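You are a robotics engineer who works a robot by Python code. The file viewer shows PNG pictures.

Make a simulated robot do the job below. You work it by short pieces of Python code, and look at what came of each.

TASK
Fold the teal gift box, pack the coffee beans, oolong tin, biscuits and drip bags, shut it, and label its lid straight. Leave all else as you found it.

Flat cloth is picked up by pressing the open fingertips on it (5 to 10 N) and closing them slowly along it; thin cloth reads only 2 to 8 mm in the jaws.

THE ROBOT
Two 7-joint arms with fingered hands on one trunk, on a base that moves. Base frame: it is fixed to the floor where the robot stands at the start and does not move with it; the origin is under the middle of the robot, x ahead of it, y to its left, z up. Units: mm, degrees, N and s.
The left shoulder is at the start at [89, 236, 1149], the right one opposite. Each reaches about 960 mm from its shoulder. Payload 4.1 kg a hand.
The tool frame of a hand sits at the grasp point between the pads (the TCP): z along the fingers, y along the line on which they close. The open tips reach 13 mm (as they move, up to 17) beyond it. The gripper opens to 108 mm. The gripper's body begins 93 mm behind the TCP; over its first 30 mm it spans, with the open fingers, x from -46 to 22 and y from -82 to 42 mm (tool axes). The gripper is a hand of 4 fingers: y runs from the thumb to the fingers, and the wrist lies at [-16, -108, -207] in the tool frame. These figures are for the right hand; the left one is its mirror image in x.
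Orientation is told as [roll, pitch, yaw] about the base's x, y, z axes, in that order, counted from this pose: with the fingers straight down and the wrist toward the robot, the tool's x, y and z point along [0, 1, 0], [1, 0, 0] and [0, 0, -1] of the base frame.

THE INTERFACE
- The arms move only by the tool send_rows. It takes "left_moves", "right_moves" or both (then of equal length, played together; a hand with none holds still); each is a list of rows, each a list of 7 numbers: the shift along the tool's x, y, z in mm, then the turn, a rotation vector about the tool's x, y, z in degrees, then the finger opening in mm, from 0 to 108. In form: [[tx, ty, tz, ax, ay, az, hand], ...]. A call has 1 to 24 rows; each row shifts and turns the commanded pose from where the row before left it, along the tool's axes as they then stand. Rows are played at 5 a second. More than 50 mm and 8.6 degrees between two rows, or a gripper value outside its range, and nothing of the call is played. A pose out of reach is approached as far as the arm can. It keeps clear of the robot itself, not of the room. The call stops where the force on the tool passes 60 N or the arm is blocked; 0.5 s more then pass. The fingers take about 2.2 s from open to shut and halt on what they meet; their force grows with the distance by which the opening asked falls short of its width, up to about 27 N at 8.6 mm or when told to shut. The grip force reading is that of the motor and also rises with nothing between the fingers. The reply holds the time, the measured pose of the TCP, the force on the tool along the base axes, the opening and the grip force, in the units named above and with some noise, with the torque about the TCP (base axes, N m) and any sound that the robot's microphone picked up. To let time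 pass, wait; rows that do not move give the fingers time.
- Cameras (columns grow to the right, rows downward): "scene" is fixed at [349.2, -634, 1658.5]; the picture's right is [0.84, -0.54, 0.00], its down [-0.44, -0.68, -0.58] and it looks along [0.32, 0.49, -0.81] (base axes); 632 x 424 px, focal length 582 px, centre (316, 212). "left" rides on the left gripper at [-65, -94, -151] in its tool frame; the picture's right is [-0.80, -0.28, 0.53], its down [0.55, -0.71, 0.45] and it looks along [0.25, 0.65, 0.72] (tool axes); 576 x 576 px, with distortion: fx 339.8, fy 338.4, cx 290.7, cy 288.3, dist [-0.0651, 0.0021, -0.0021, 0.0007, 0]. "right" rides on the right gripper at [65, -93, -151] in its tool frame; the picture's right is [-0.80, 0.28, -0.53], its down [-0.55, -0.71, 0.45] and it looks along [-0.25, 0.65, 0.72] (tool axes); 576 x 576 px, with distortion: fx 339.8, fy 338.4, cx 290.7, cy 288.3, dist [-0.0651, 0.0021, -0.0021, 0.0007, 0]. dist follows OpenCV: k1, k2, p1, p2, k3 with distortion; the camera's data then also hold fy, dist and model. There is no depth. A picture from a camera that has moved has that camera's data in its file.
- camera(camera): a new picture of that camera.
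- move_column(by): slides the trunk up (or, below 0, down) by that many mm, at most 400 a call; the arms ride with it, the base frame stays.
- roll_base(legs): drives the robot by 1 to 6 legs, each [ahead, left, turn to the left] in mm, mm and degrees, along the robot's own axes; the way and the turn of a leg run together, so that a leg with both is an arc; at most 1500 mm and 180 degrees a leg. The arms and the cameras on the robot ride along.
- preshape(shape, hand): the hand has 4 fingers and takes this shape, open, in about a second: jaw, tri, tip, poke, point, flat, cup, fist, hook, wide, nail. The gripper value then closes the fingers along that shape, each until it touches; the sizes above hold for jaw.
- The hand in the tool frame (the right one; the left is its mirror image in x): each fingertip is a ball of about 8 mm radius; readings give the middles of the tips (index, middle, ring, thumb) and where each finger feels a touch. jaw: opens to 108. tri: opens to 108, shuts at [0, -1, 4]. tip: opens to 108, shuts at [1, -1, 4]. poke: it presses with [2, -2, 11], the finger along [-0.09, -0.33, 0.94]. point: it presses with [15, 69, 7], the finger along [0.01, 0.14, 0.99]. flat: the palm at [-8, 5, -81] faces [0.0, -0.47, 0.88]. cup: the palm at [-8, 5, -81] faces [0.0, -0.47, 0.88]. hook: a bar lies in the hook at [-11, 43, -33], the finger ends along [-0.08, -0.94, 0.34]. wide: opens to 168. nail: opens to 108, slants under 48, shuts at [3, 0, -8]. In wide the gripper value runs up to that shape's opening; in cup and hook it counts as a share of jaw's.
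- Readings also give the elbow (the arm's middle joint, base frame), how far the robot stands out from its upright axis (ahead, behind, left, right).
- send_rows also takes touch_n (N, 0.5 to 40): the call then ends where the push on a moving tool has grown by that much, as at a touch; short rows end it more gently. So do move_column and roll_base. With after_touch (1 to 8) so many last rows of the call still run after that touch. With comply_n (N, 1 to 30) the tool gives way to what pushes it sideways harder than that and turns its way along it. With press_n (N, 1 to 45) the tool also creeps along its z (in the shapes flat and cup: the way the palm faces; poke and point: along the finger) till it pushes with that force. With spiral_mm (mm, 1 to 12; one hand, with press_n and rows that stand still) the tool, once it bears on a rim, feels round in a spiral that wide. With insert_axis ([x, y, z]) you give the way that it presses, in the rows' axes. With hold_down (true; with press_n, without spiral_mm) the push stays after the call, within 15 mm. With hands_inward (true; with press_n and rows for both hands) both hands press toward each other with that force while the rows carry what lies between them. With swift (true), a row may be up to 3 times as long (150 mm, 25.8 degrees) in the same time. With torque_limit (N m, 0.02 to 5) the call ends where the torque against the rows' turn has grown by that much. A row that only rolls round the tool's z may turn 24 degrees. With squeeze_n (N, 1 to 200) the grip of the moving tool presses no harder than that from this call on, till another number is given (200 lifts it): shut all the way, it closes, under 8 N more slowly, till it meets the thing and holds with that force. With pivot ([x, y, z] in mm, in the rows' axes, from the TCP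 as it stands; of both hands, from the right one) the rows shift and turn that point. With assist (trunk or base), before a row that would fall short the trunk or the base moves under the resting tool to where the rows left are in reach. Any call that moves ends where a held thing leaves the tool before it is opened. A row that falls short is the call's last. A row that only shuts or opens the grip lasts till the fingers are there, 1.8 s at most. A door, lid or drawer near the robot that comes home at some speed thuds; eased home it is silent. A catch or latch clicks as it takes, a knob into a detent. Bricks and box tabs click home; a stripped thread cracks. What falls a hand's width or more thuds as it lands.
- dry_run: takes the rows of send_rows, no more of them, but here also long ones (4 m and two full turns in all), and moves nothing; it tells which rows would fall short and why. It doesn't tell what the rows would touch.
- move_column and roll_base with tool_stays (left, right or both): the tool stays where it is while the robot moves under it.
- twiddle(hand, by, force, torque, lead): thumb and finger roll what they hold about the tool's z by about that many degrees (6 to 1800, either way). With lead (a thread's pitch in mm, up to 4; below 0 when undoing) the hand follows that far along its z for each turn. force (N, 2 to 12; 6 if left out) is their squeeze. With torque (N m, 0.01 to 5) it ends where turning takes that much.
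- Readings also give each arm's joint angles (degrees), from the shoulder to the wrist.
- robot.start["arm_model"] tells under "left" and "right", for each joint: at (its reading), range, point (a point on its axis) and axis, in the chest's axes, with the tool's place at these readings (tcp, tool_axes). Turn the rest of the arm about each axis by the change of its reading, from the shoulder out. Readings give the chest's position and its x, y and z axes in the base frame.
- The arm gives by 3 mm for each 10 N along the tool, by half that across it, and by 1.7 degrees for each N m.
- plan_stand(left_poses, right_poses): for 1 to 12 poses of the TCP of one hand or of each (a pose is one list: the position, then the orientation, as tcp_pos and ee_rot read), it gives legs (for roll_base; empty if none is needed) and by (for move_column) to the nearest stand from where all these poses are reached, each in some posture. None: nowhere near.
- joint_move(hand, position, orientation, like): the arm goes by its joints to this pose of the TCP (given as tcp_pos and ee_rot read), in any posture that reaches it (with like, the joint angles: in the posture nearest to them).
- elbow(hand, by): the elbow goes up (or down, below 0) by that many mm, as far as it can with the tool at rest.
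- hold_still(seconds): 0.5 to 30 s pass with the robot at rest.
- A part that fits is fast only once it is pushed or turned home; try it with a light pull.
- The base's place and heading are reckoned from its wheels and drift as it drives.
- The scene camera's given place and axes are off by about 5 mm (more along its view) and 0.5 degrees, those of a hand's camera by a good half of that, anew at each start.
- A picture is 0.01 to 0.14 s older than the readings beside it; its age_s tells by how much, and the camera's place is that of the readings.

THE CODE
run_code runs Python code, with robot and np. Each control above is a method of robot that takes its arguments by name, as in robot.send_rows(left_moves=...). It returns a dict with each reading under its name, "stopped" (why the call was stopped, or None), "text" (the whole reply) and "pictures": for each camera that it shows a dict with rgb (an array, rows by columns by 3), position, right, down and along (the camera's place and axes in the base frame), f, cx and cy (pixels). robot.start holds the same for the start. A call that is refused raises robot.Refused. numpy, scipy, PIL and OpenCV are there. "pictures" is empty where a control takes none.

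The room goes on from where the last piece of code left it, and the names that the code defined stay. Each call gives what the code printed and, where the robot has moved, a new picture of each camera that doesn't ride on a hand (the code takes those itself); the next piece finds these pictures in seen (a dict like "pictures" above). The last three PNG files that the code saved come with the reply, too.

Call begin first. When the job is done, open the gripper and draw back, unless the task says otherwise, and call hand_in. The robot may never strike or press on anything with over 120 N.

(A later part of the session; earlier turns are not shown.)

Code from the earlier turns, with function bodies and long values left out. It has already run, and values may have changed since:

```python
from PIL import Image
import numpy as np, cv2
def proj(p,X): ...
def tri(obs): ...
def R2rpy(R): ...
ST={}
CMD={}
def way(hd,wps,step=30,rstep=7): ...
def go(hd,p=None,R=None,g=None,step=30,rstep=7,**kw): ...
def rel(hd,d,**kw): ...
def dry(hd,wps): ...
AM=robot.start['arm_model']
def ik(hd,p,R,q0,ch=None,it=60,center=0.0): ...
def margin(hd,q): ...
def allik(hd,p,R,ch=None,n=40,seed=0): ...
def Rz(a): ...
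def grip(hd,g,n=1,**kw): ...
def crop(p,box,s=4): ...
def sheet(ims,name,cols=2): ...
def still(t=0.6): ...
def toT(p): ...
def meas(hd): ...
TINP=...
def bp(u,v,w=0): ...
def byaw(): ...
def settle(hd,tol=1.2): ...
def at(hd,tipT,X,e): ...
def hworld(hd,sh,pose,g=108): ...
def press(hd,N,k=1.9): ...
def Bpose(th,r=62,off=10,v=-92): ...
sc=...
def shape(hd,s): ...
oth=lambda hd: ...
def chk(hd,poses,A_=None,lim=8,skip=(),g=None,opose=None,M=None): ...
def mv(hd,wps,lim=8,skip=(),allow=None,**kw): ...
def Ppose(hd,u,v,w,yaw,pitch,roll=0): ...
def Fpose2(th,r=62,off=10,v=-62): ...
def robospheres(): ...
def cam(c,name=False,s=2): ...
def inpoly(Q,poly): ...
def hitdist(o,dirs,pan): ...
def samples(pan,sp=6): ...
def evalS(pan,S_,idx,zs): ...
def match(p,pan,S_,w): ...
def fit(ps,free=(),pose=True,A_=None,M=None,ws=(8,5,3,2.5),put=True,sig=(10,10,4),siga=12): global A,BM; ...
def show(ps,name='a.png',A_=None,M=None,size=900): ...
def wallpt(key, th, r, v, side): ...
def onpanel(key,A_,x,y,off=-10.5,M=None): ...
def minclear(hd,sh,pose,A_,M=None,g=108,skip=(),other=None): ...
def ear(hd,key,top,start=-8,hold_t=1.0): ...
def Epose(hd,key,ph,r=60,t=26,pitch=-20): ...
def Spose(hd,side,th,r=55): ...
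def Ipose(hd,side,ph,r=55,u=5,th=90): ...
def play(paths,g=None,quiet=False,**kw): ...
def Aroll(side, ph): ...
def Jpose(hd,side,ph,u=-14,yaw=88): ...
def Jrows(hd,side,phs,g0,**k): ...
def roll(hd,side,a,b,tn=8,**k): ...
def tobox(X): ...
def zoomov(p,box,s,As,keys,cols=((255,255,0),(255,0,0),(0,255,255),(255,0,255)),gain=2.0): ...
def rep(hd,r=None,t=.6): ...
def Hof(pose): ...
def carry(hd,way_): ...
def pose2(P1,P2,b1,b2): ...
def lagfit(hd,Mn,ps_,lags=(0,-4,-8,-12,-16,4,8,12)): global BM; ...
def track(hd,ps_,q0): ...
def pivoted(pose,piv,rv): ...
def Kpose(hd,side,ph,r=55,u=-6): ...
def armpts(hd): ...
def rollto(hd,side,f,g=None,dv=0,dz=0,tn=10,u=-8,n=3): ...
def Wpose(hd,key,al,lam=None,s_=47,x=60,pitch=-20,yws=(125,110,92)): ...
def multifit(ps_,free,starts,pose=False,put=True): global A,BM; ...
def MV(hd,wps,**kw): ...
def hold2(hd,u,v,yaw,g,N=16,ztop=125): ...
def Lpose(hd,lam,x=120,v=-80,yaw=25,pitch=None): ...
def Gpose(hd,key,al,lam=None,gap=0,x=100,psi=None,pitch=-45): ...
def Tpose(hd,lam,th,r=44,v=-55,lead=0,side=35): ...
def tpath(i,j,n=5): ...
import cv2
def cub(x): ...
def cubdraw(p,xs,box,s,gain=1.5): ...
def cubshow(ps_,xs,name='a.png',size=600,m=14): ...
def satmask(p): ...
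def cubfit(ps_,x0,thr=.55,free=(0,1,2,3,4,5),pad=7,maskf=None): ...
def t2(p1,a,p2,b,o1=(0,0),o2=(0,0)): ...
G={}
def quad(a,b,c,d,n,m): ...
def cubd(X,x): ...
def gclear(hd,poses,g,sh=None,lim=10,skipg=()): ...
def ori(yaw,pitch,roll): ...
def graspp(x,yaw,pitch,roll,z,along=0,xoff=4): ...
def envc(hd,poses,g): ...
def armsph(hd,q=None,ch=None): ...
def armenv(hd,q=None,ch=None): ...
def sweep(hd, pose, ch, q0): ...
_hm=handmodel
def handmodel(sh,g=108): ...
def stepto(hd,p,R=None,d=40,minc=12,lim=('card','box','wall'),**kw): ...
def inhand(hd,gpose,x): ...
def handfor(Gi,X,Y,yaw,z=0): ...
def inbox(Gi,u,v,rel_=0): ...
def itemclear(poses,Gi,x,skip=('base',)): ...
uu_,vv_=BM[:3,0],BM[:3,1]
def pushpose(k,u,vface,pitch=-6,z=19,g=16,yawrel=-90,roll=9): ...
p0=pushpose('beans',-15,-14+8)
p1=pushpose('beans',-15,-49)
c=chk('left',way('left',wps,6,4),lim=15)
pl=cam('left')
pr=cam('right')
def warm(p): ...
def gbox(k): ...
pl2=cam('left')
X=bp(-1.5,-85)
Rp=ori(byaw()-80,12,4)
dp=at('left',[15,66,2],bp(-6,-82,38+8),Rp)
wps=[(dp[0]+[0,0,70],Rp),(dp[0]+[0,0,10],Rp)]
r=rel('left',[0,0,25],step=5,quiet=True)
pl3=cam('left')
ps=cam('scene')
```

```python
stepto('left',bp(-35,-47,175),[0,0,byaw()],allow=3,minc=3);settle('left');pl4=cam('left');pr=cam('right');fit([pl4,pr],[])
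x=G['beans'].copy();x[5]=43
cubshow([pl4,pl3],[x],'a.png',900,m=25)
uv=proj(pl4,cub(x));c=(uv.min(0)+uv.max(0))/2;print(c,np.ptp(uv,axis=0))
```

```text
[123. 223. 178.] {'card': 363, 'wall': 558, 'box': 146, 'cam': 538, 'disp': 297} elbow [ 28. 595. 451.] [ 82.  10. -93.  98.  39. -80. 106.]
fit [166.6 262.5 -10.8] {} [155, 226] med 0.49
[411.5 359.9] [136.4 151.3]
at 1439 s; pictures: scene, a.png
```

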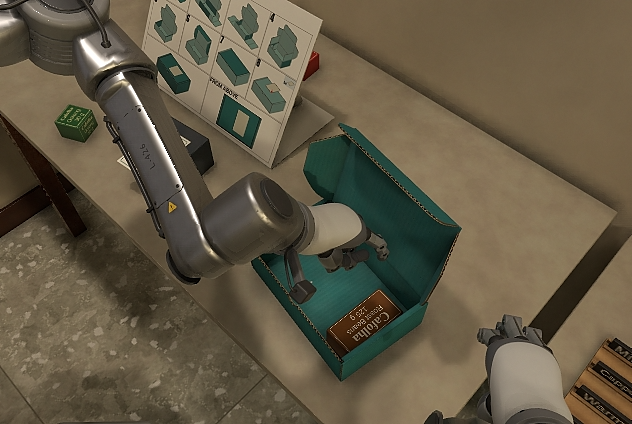

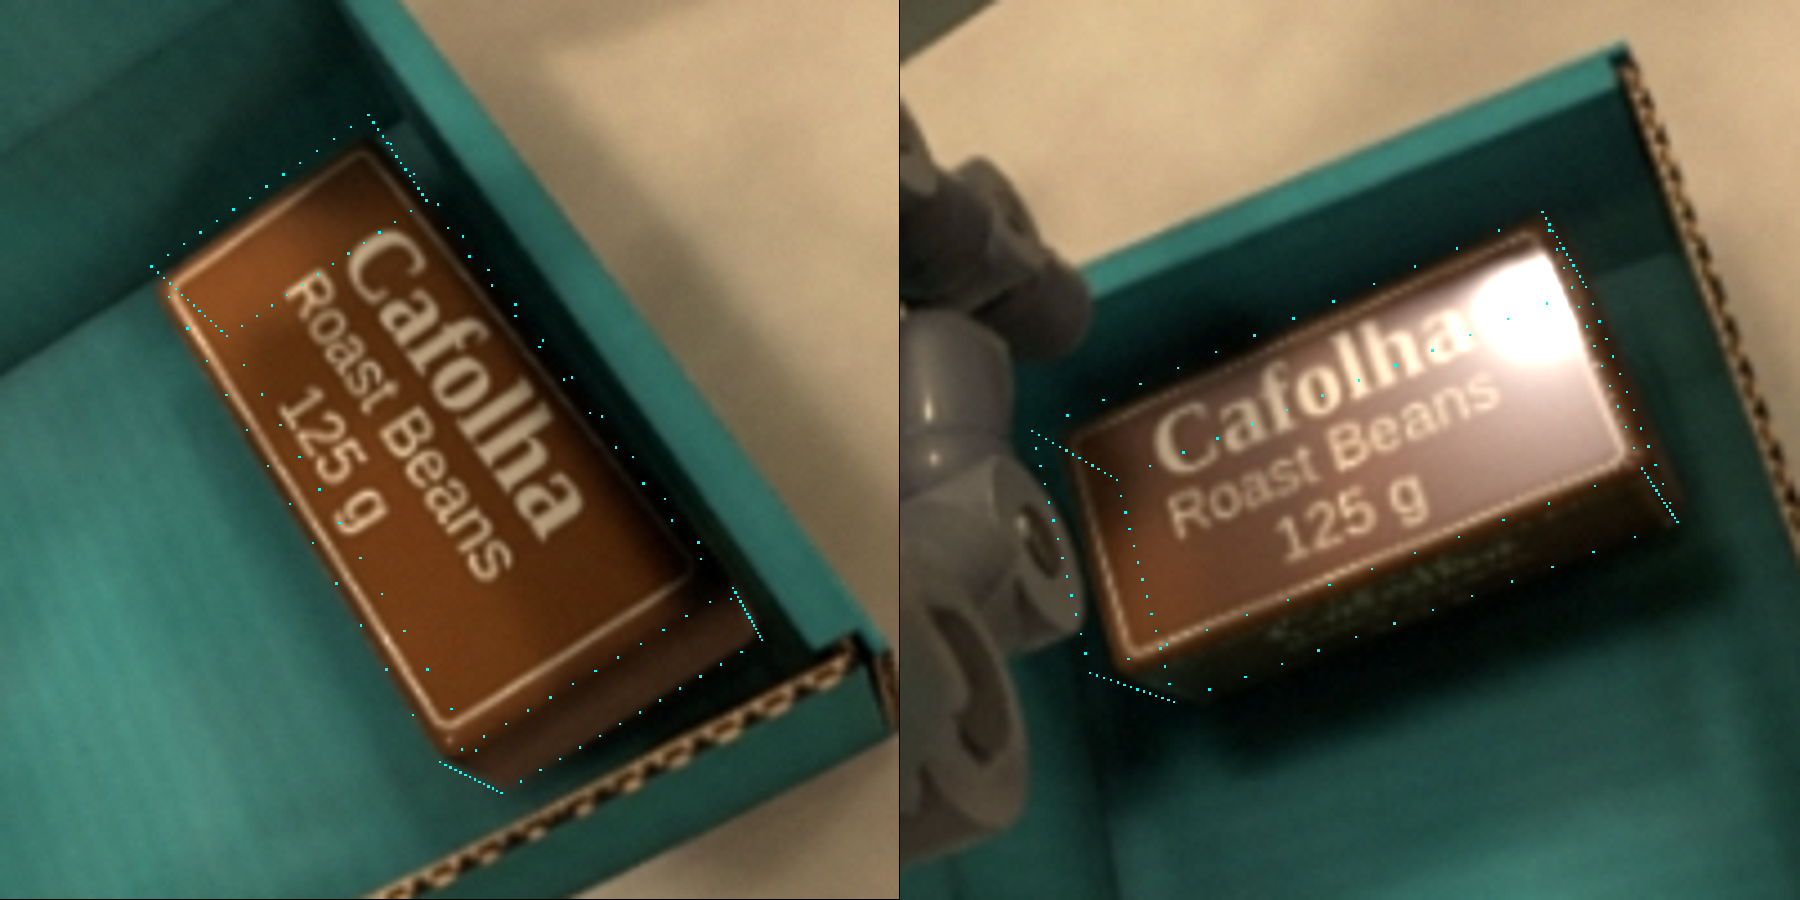

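```python
def boxof(p,xs,m):
    uv=proj(p,np.vstack([cub(x) for x in xs]));c=(uv.min(0)+uv.max(0))/2;r=max(np.ptp(uv,axis=0))/2+m
    return (int(c[0]-r),int(c[1]-r),int(c[0]-r)+int(2*r),int(c[1]-r)+int(2*r))
b4,b3=boxof(pl4,[x],25),boxof(pl3,[x],25)
def un(b,u,v,S=900): s=S/(b[2]-b[0]);return (b[0]+u/s-.5,b[1]+v/s-.5)
for a,b in zip([(362,151),(692,573),(445,726),(170,291)],[(1074-900,441),(1533-900,233),(1629-900,459),(1133-900,657)]):
    X,e=tri([(pl4,*un(b4,*a)),(pl3,*un(b3,*b))]);print(tobox(X).round(1),e)
I=crop(pl4,(390,270,520,460),7);I=Image.fromarray((255*(np.array(I)/255.)**.45).astype(np.uint8));I.save('a.png')
```

```text
[[  48.5 -103.9   46.1]] [1.1, 1.1]
[[ -55.2 -110.7   47.6]] [0.9, 0.9]
[[-58.3 -62.2  45. ]] [1.7, 1.7]
[[ 45.3 -54.6  45.3]] [1.0, 1.0]
at 1439 s; pictures: a.png
```

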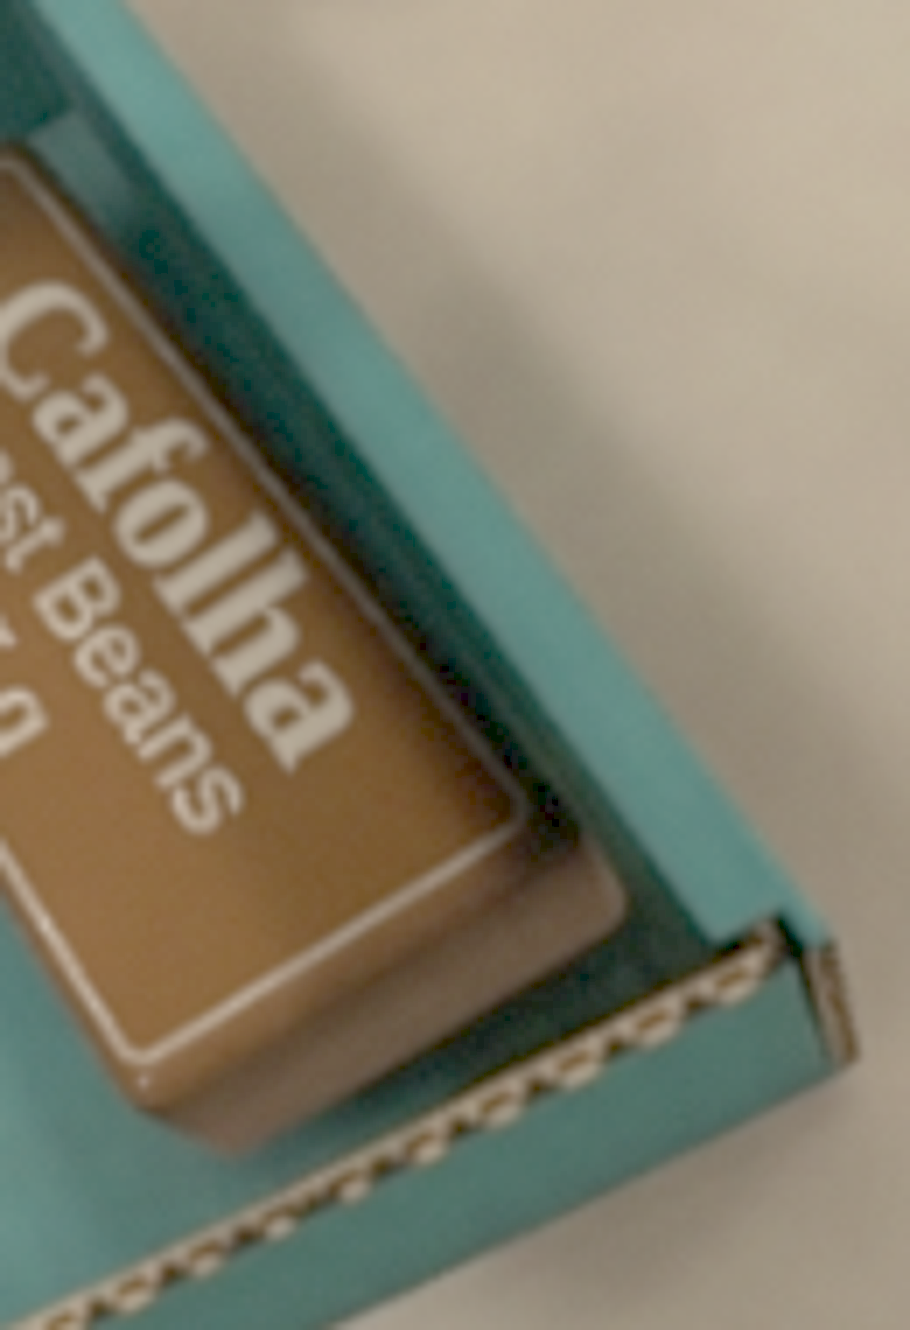

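```python
X=bp(-5,-82.9);G['beans']=np.array([X[0],X[1],byaw()+3.9,110,55,44,2.]);gbox('beans')
_hm0=_hm
def _hm(sh,g=108):   # the finger backs are thicker than first modelled
    n,X,r_=_hm0(sh,g);r_=r_.copy();X=X.copy()
    for i,k in enumerate(n):
        if k in('i1','m1','r1','i2','m2','r2') and sh in('jaw','tri'): r_[i]+=2;X[i,1]+=2
    return n,X,r_
stepto('left',bp(-25,-50,165),[0,0,byaw()+3],allow=3,minc=3)
r=shape('left','wide');r=grip('left',119,2);print(ST['left_fingertips'])
for u0,pt in((-2,0),(0,2),(-1,3)):
    gp=at('left',[6,0,0],bp(u0,-81,42),[0,pt,byaw()+3.9]);ps_=[(gp[0]+[0,0,z],gp[1]) for z in range(0,120,6)]
    print(u0,pt,chk('left',ps_,g=119,lim=12),gclear('left',ps_,119),tobox(gp[0]+np.array(ST['left_fingertips'])@gp[1].T).round().tolist())
```

```text
beans centre [ -5.  -82.9] yaw 3.9 u -62.0 52.0 v -114.0 -52.0
[134. 219. 163.] {'card': 362, 'wall': 560, 'box': 133, 'cam': 546, 'disp': 289} elbow [ 31. 587. 442.] [ 81.   8. -93.  94.  40. -80. 106.]
left wide [[-8.4, 89.1, -17.1], [9.6, 83.9, -15.1], [27.8, 86.6, -18.3], [9.9, -84.0, -10.0]] 155.2
left grip 119 -> 120.0 0.0 [[-9.1, 61.5, 1.9], [9.6, 64.2, 2.4], [27.3, 67.6, -2.9], [6.9, -61.3, 0.4]]
[[-9.1, 61.5, 1.9], [9.6, 64.2, 2.4], [27.3, 67.6, -2.9], [6.9, -61.3, 0.4]]
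-2 0 {'F': (4.0, 'ttip', 0), 'B': (-0.0, 'm2', 0), 'lid': (0.0, 'm1', 2)} {'beans': (0, 't2', 0)} [[60.0, -80.0, 40.0], [61.0, -61.0, 40.0], [63.0, -43.0, 45.0], [-64.0, -72.0, 42.0]]
0 2 {'F': (6.0, 'ttip', 0), 'B': (-3.0, 'm2', 0), 'lid': (-3.0, 'm2', 4)} {'beans': (-1, 'ttip', 0)} [[61.0, -80.0, 38.0], [63.0, -61.0, 37.0], [65.0, -43.0, 43.0], [-62.0, -72.0, 44.0]]
-1 3 {'F': (5.0, 'ttip', 0), 'B': (-2.0, 'm1', 0), 'lid': (-2.0, 'm1', 1)} {'beans': (0, 'ttip', 0)} [[60.0, -80.0, 37.0], [62.0, -61.0, 36.0], [64.0, -43.0, 41.0], [-63.0, -72.0, 45.0]]
at 1443 s; pictures: scene
```

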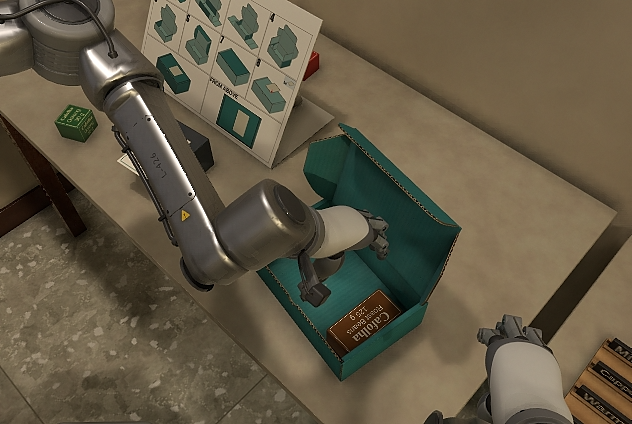

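```python
r=still(1.0);print(ST['left_fingertips'],ST['left_gripper_width'])
for u0,pt in((-5,0),(-4,-2)):
    gp=at('left',[-8,0,0],bp(u0,-81,40),[0,pt,byaw()+3.9]);ps_=[(gp[0]+[0,0,z],gp[1]) for z in range(0,120,6)]
    print(u0,pt,chk('left',ps_,g=119,lim=12),gclear('left',ps_,119),tobox(gp[0]+np.array(ST['left_fingertips'])@gp[1].T).round().tolist())
```

```text
[[-9.4, 66.8, 0.9], [9.9, 67.0, 1.3], [27.3, 67.6, -2.9], [8.2, -67.0, -0.6]] 119.4
-5 0 {'F': (2.0, 'ttip', 0), 'B': (2.0, 'm2', 0), 'Ri': (11.0, 'i1', 0), 'lid': (2.0, 'm1', 2)} {'beans': (-1, 'i2', 0)} [[63.0, -94.0, 39.0], [62.0, -75.0, 39.0], [61.0, -57.0, 43.0], [-72.0, -85.0, 41.0]]
-4 -2 {'F': (3.0, 'ttip', 0), 'B': (1.0, 'm2', 0), 'Ri': (11.0, 'i1', 0), 'lid': (1.0, 'm2', 4)} {'beans': (0, 't2', 0)} [[64.0, -94.0, 41.0], [63.0, -75.0, 41.0], [62.0, -57.0, 45.0], [-71.0, -85.0, 38.0]]
at 1444 s; pictures: scene
```

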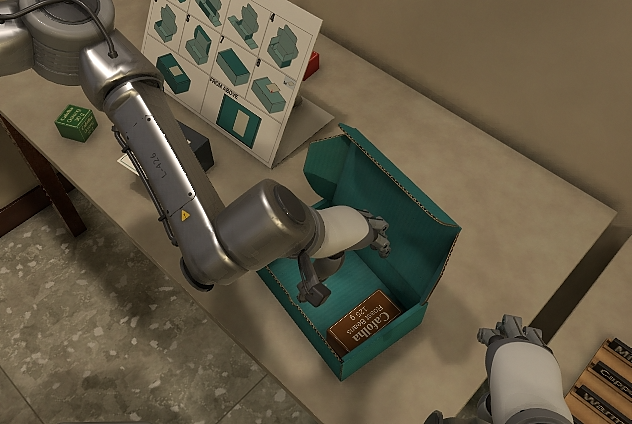

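```python
gp=at('left',[-8,0,0],bp(-4,-81,40),[0,-1,byaw()+3.9])
stepto('left',gp[0]+[0,0,62]-6*uu_,gp[1],allow=0,minc=3);settle('left')
r=play({'left':way('left',[(gp[0]+[0,0,30],gp[1]),gp],3,2)},touch_n=3,quiet=True);rep('left',r)
if not r['bad']:
    r=grip('left',95,4,squeeze_n=9);rep('left',r)
```

```text
[140. 178. 100.] {'card': 369, 'wall': 557, 'box': 113, 'cam': 582, 'disp': 267} elbow [  1. 536. 409.] [ 78.  -1. -98.  78.  36. -73. 107.]
F [-0.   0.5  0.2] w 119.4 119.0 gf 0.0 None tcp [ -2.1 -90.5  40.7] []
left grip 95 -> 110.1 9.2 [[-9.3, 62.8, 4.1], [9.7, 62.2, 4.0], [27.0, 61.9, -0.1], [8.2, -66.0, 0.3]]
F [-0.3 -0.3  4.8] w 110.1 95.0 gf 9.2 [[-9.0, 55.0, -2.5], [10.0, 54.9, 3.9], [27.0, 54.6, -0.5], [7.4, -59.2, -4.6]] tcp [ -3.5 -89.7  43.2] []
at 1455 s; pictures: scene
```

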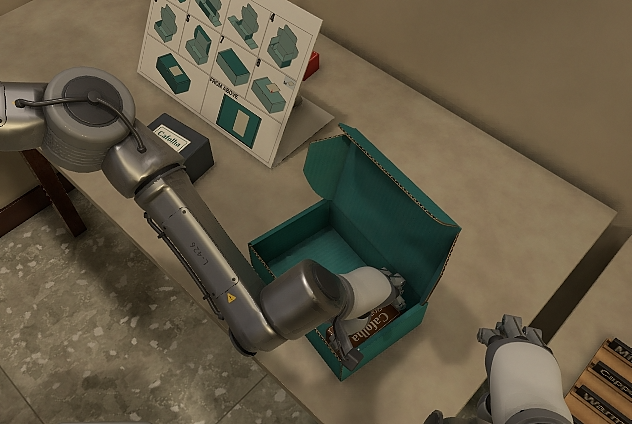

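```python
r=rel('left',[0,0,4],step=1,quiet=True);rep('left',r)
p,R=CMD['left'];c=np.array([*G['beans'][:2],0]);Q=Rz(-3.9)
r=go('left',Q@(p-c)+bp(-4,-78.5),Q@R,step=1.5,rstep=1,touch_n=3,quiet=True);rep('left',r)
r=rel('left',[0,0,-2],step=1,quiet=True);r=grip('left',118,4);rep('left',r)
r=rel('left',[0,0,30],step=3,quiet=True);r=rel('left',[0,0,40]-8*uu_,step=6,quiet=True)
stepto('left',bp(-45,-47,175),[0,0,byaw()],allow=0,minc=3);r=shape('left','point');stepto('left',bp(-35,-47,175));settle('left')
pl4=cam('left');pr=cam('right');fit([pl4,pr],[]);X=bp(-4,-78.5);G['beans'][:4]=[X[0],X[1],byaw(),112]
b4=boxof(pl4,[G['beans']],25);cubshow([pl4],[G['beans']],'a.png',900,m=25)
```

```text
F [ 0.5  0.4 -1.3] w 110.3 95.0 gf 9.6 [[-9.0, 55.5, -1.9], [9.5, 55.1, 2.9], [26.9, 56.0, -0.5], [7.0, -57.5, -2.9]] tcp [ -3.4 -89.7  44.1] []
F [ 0.3 -0.4 -1.2] w 110.0 95.0 gf 8.8 [[-9.3, 56.6, -2.6], [9.3, 55.8, 3.1], [27.0, 55.7, -0.2], [6.4, -58.2, -3.2]] tcp [ -2.5 -85.9  44.8] []
left grip 118 -> 118.1 0.0 [[-8.7, 66.9, 1.5], [9.4, 67.6, 0.6], [27.4, 67.6, -2.4], [7.6, -65.5, -1.3]]
F [-0.9  0.4  0. ] w 117.9 118.0 gf 0.1 [None, [9.7, 82.8, -15.8], None, None] tcp [ -3.1 -85.1  44.9] []
[115. 225. 175.] {'card': 364, 'wall': 559, 'box': 154, 'cam': 537, 'disp': 298} elbow [ 31. 598. 453.] [ 82.  10. -93.  99.  39. -81. 107.]
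left point [[-15.3, 69.1, -0.3], [10.1, -8.0, -59.2], [27.2, -10.5, -64.3], [-10.7, 36.6, -29.3]] 0.0
[124. 224. 177.] {'card': 365, 'wall': 558, 'box': 145, 'cam': 537, 'disp': 302} elbow [ 31. 593. 457.] [ 83.  10. -93.  98.  40. -79. 106.]
fit [169.4 262.7 -10.4] {} [155, 235] med 0.31
at 1475 s; pictures: scene, a.png
```

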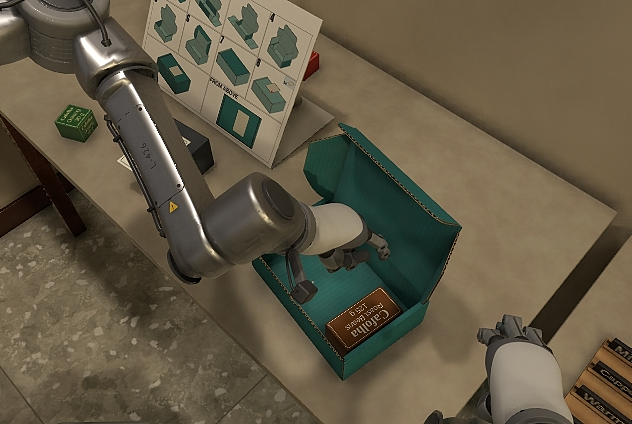

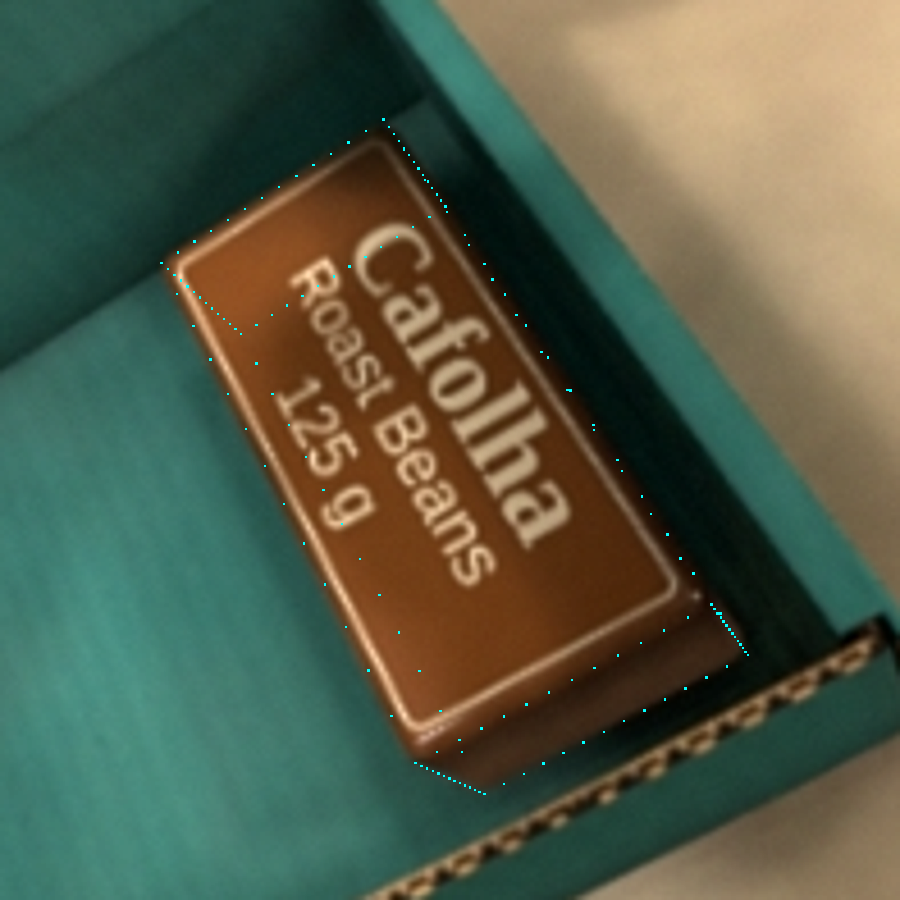

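```python
import inspect
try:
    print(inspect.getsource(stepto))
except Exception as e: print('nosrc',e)
p=cam('scene'); print(p.keys())
from PIL import Image
Image.fromarray(p['rgb']).resize((1264,848),Image.LANCZOS).save('a.png')
pl=cam('left'); Image.fromarray(pl['rgb']).resize((864,864),Image.LANCZOS).save('b.png')
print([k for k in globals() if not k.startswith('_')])
print({k:(v if not isinstance(v,(dict,)) else list(v.keys())) for k,v in ST.items() if k!='text' and k!='pictures'})
```

```text
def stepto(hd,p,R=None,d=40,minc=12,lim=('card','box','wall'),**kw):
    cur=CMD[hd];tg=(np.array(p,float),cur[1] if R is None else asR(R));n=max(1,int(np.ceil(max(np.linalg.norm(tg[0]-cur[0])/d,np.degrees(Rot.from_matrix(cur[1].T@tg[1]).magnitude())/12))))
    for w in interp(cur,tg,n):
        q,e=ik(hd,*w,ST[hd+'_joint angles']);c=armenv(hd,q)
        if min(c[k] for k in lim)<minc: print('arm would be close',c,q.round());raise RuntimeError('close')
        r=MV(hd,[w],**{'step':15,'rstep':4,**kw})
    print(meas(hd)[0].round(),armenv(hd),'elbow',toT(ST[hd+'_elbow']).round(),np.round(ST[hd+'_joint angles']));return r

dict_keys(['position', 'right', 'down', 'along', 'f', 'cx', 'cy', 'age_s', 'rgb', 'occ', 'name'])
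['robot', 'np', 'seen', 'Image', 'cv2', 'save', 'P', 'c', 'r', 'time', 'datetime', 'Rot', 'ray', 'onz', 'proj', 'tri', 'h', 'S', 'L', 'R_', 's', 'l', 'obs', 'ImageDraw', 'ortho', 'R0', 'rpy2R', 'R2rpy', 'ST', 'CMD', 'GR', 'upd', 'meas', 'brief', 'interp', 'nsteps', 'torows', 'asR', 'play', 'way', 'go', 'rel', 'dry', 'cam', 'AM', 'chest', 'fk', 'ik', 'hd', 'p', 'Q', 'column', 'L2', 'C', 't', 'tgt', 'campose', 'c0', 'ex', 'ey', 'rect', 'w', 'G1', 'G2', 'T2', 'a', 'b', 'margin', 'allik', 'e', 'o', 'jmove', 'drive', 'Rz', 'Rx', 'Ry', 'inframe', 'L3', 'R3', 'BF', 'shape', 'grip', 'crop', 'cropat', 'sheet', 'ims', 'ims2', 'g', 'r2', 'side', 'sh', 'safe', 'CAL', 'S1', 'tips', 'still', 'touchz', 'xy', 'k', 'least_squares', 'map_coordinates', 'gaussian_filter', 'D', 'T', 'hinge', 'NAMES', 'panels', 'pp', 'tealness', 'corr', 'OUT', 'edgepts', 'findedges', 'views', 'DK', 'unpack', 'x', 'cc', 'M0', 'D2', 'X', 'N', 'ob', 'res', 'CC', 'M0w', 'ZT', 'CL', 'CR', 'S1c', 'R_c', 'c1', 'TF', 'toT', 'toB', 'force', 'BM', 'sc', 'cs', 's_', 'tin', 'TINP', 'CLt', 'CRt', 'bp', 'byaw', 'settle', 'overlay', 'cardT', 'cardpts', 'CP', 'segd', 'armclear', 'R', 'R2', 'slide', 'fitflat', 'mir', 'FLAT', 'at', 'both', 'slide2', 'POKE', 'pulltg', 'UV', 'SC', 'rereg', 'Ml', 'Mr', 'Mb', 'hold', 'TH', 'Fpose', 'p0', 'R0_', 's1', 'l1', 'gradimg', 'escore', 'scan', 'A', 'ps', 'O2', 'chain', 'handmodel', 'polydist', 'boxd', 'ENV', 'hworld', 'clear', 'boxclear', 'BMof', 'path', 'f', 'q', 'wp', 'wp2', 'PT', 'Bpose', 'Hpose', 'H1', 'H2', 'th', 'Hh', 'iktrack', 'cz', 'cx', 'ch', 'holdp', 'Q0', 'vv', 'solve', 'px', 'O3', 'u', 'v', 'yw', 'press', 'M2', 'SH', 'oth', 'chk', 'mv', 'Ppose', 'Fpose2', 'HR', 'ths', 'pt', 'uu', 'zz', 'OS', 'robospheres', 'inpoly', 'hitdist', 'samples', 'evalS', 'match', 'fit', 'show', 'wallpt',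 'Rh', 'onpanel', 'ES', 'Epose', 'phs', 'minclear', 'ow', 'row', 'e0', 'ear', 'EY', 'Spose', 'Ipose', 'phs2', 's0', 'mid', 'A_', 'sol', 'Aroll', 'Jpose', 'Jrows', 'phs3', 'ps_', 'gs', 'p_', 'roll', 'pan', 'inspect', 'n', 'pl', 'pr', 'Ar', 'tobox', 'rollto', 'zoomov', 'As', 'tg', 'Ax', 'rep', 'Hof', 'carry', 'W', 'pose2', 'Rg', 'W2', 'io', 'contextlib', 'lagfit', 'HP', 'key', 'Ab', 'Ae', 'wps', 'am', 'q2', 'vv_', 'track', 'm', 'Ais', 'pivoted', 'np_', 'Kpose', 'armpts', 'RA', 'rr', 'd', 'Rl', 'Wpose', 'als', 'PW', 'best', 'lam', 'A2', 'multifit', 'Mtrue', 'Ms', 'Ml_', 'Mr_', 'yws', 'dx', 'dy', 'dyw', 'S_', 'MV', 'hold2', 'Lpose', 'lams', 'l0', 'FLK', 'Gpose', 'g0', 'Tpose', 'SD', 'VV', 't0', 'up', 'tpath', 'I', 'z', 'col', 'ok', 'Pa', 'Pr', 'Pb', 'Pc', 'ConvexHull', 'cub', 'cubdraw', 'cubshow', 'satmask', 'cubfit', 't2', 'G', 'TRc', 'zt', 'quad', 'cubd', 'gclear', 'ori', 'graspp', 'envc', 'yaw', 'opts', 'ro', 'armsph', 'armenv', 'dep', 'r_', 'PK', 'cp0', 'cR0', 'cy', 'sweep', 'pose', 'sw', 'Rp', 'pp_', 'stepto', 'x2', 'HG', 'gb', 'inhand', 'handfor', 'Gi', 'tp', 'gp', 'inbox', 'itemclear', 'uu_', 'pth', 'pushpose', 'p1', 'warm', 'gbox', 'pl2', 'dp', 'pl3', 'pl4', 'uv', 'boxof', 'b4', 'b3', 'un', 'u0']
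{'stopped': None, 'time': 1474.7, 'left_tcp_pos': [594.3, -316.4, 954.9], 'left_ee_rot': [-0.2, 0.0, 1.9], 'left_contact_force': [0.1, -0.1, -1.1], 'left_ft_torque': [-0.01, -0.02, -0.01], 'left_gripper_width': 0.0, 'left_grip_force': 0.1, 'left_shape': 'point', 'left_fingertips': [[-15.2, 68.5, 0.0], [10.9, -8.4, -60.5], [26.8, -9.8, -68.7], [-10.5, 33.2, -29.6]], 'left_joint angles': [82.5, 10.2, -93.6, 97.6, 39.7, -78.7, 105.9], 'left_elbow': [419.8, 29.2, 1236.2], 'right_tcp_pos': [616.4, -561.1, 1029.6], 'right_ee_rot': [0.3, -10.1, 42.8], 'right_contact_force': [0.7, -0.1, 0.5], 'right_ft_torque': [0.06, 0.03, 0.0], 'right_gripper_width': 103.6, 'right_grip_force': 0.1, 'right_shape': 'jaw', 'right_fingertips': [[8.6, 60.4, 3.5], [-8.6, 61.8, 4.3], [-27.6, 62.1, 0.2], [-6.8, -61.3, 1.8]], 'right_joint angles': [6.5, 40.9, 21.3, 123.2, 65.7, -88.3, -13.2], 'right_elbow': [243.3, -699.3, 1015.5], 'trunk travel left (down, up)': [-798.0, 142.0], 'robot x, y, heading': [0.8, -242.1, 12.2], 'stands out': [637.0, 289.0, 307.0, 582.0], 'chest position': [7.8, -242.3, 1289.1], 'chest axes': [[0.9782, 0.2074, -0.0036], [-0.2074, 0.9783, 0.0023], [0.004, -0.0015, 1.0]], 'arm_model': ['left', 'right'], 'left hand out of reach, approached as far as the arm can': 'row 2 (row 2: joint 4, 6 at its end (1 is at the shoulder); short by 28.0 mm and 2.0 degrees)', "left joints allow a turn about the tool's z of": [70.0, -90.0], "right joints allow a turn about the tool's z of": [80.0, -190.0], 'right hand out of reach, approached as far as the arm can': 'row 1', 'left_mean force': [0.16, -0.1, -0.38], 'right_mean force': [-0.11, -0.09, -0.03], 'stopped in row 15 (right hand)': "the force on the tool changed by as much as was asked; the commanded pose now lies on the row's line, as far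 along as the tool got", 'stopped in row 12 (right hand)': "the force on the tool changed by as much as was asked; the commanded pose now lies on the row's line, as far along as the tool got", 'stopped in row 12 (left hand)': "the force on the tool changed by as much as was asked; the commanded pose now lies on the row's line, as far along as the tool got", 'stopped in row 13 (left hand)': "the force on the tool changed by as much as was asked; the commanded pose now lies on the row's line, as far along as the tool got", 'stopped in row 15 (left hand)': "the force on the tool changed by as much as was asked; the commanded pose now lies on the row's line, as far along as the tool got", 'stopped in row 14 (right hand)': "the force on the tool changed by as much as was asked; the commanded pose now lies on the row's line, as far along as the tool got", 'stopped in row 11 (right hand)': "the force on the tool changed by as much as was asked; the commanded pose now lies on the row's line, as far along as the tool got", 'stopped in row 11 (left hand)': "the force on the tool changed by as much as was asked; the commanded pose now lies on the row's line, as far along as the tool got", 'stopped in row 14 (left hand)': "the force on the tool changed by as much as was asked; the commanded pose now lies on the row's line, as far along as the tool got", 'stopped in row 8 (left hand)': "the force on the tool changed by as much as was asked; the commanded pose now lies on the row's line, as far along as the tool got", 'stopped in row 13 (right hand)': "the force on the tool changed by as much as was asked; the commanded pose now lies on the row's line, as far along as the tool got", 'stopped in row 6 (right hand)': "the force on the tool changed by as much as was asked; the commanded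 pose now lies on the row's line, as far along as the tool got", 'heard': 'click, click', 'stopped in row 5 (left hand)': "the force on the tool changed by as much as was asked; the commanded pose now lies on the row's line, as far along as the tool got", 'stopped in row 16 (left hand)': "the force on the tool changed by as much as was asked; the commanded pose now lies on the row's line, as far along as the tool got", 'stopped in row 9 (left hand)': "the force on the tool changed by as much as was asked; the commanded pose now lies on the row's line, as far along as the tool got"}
at 1475 s; pictures: a.png, b.png
```

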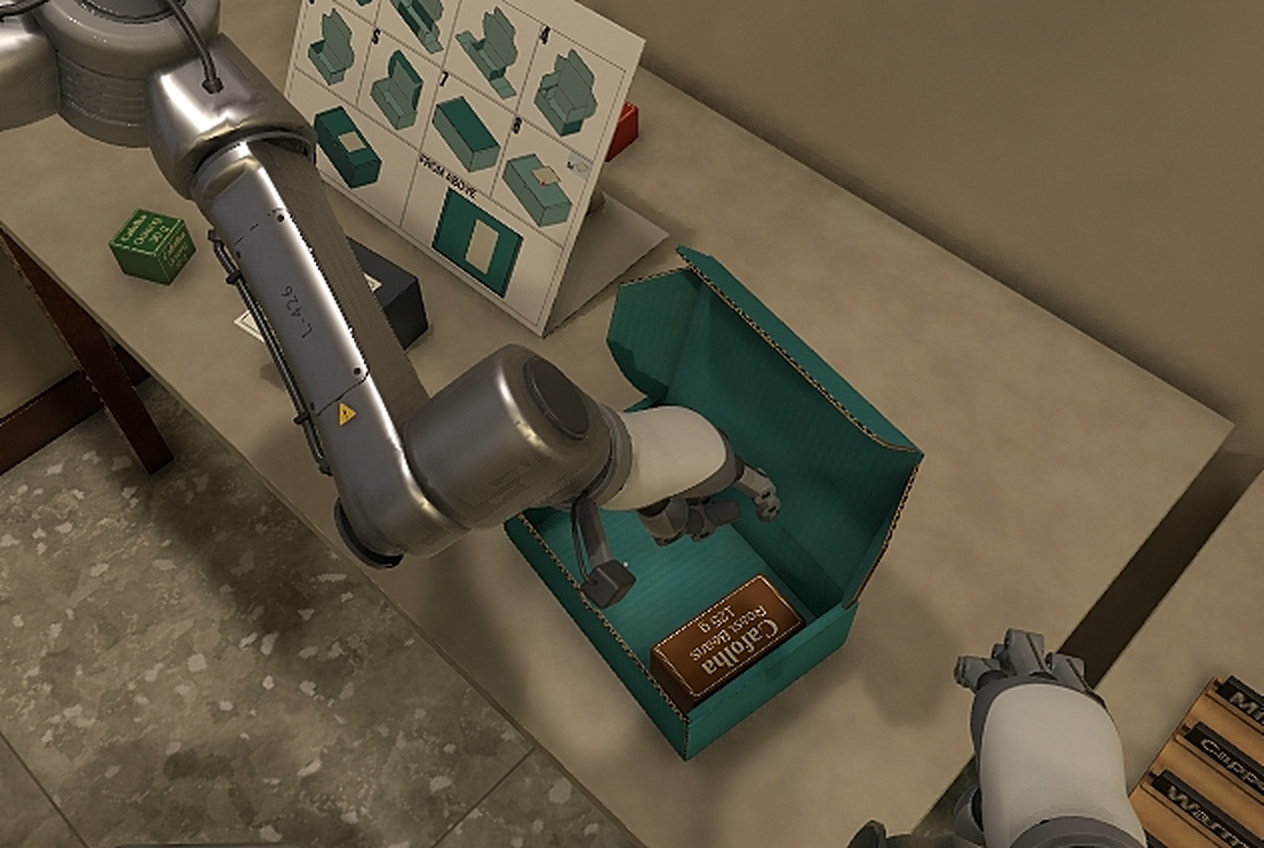

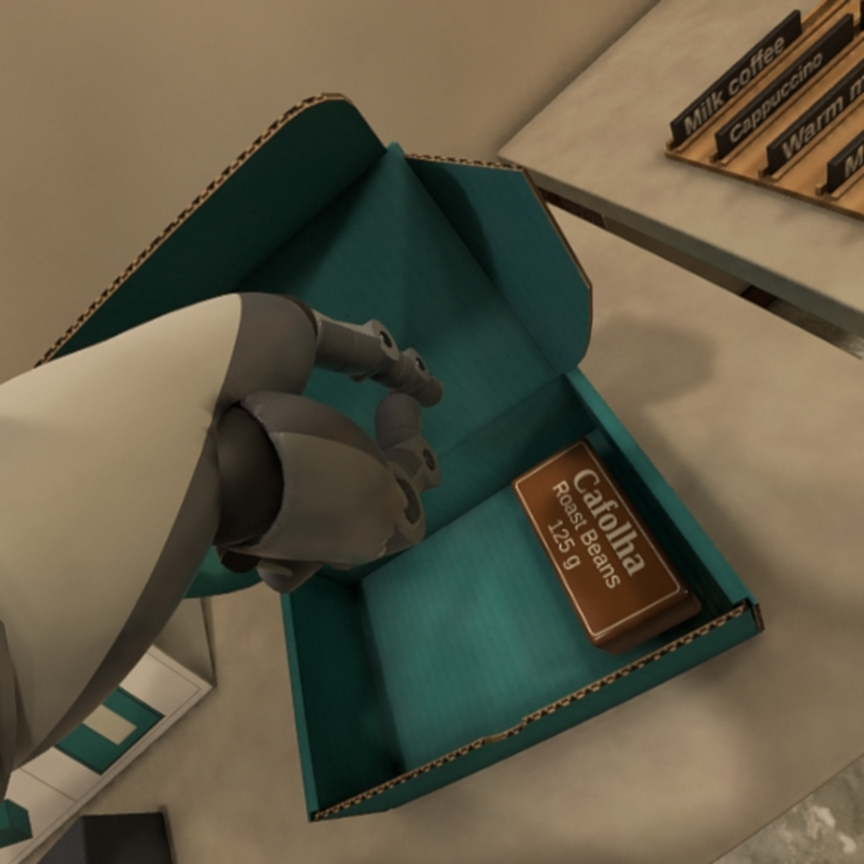

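```python
print(toT(ST['chest position']))
```

```text
[-431.1  425.7  508.6]
at 1475 s; pictures: none, as the robot has not moved
```

```python
hd='left'
p,R=CMD[hd];print(p,R2rpy(R))
MV(hd,[((40,260,215),None)])
shape(hd,'tri')
tg=(np.array([55,880,150.]),ori(25,0,0))
print(allik(hd,*tg)[:1]); 
stepto(hd,(10,600,215),ori(5,0,0),d=60)
stepto(hd,(60,890,150),ori(25,0,0),d=60)
still(.5)
pl=cam('left');sc=cam('scene')
G['tin']=np.array([85,901,25,53,52,45.])
cubshow([pl,sc],[G['tin']],m=30)
Image.fromarray(pl['rgb']).save('b.png')
```

```text
[123.4 222.8 175. ] [  0.    0.  -10.8]
left tri [[-9.1, 61.7, 4.2], [10.2, 54.2, 3.2], [27.3, -9.1, -60.9], [6.5, -57.1, 3.1]] 101.1
[(np.float64(21.533581473355355), array([  -3.8,   62.8,    2.7,  117.5, -142.5,   76.1, -131. ]), array([-343.5, 1007.4,  336.4]))]
NOT MOVED left left hand would fall short: row 1 (row 1: joint 4, 6 at its end (1 is at the shoulder); short by 29.0 mm and 1.0 degrees; another posture of the arm reaches the last pose; with assist the robot looks for a place from which the rows are in reach)
Traceback (most recent call last):
  File "code214", line 7, in <module>
    stepto(hd,(10,600,215),ori(5,0,0),d=60)
    ~~~~~~^^^^^^^^^^^^^^^^^^^^^^^^^^^^^^^^^
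  File "code189", line 6, in stepto
    r=MV(hd,[w],**{'step':15,'rstep':4,**kw})
  File "code155", line 3, in MV
    if r is None or r['bad']: raise RuntimeError('move refused or stopped')
                              ^^^^^^^^^^^^^^^^^^^^^^^^^^^^^^^^^^^^^^^^^^^^^
RuntimeError: move refused or stopped
at 1483 s; pictures: scene
```

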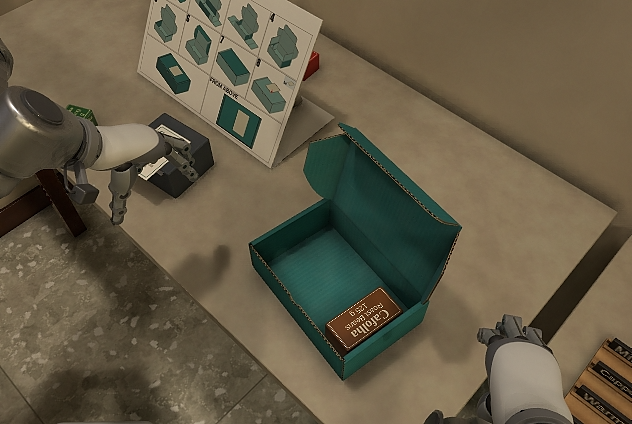

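```python
print(meas(hd)[0],ST[hd+'_joint angles'],AM[hd]['range'])
def track_(hd,wps,q=None,ch=None,verbose=True):
    q=np.array(ST[hd+'_joint angles']) if q is None else q;out=[]
    for w in way(hd,wps,40,8):
        q,e=ik(hd,*w,q,ch);c=armenv(hd,q,ch);out.append((w[0].round(),round(e,3),q.round(),round(margin(hd,q).min()),c['card'],c['box'],c['disp']))
    if verbose:
        for o in out: print(*o)
    return out
o=track_(hd,[((110,500,190),ori(0,0,0)),((110,700,180),ori(10,0,0)),((70,890,150),ori(25,0,0)),TINP])
print(chk(hd,way(hd,[((110,500,190),ori(0,0,0)),((110,700,180),ori(10,0,0)),((70,890,150),ori(25,0,0))]),lim=60))
dry(hd,[((110,500,190),ori(0,0,0)),((110,700,180),ori(10,0,0)),((70,890,150),ori(25,0,0)),TINP]);
```

```text
[ 21.8 488.1 211.9] [56.2, 40.9, -80.7, 144.4, 23.9, -107.8, 105.0] [[-66.0, 170.0], [-23.0, 147.0], [-147.0, 147.0], [2.0, 144.0], [-164.0, 164.0], [-115.0, 115.0], [-172.0, 172.0]]
[ 50. 491. 207.] 0.0 [  57.   42.  -79.  139.   25. -102.  102.] 5 381 286 252
[ 80. 496. 198.] 0.0 [ 57.  44. -79. 135.  26. -97.  99.] 9 373 260 251
[110. 500. 190.] 0.0 [ 57.  44. -78. 130.  26. -92.  97.] 14 342 235 241
[110. 533. 188.] 0.0 [ 55.  49. -77. 131.  26. -91.  97.] 13 341 249 231
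[110. 567. 187.] 0.0 [ 53.  53. -77. 133.  25. -89.  96.] 11 340 266 225
[110. 600. 185.] 0.0 [ 51.  58. -76. 134.  25. -86.  96.] 10 339 285 221
[110. 633. 183.] 0.0 [ 49.  63. -75. 134.  24. -83.  96.] 10 337 306 220
[110. 667. 182.] 0.0 [ 47.  67. -74. 134.  24. -79.  95.] 10 336 328 218
[110. 700. 180.] 0.0 [ 45.  72. -73. 134.  24. -76.  95.] 10 335 351 216
[102. 738. 174.] 0.0 [ 42.  76. -72. 134.  23. -72.  96.] 10 338 381 212
[ 94. 776. 168.] 0.0 [ 39.  81. -72. 133.  22. -68.  98.] 11 341 407 208
[ 86. 814. 162.] 0.0 [ 36.  85. -71. 132.  21. -64. 100.] 12 344 433 209
[ 78. 852. 156.] 0.0 [ 33.  89. -71. 130.  20. -60. 102.] 14 347 461 215
[ 70. 890. 150.] 0.0 [ 30.  92. -71. 127.  20. -55. 104.] 17 350 489 225
[ 74. 893. 119.] 0.0 [ 28.  89. -71. 123.  16. -54. 105.] 21 331 478 200
[ 77. 895.  87.] 0.0 [ 27.  85. -72. 119.  13. -53. 106.] 25 313 468 175
[ 81. 898.  56.] 0.0 [ 25.  81. -73. 114.  10. -51. 107.] 30 294 460 153
[ 85. 901.  25.] 0.0 [ 24.  78. -73. 109.   8. -49. 107.] 35 276 454 134
{}
every row is in reach
left fingertips at the last pose, as now bent (base frame): [[462.0, 366.0, 800.0], [452.0, 381.0, 800.0], [385.0, 352.0, 864.0], [354.0, 304.0, 801.0]]
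at 1483 s; pictures: scene
```

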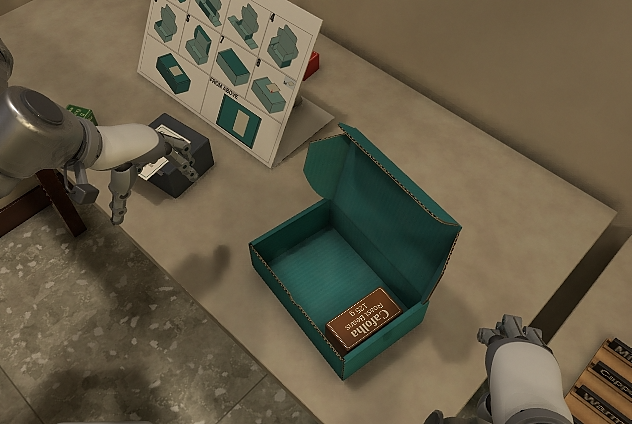

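```python
MV(hd,[((110,500,190),ori(0,0,0)),((110,700,180),ori(10,0,0)),((80,890,130),ori(25,0,0))])
still(.6)
pl=cam('left');sc=cam('scene')
G['tin']=np.array([85,901,25,53,52,45.])
cubshow([pl,sc],[G['tin']],m=30)
Image.fromarray(pl['rgb']).save('b.png');print(meas(hd)[0],ST[hd+'_joint angles'])
```

```text
[ 82.  891.5 128.1] [29.9, 89.5, -70.7, 124.2, 18.7, -54.7, 103.3]
at 1487 s; pictures: scene, a.png, b.png
```

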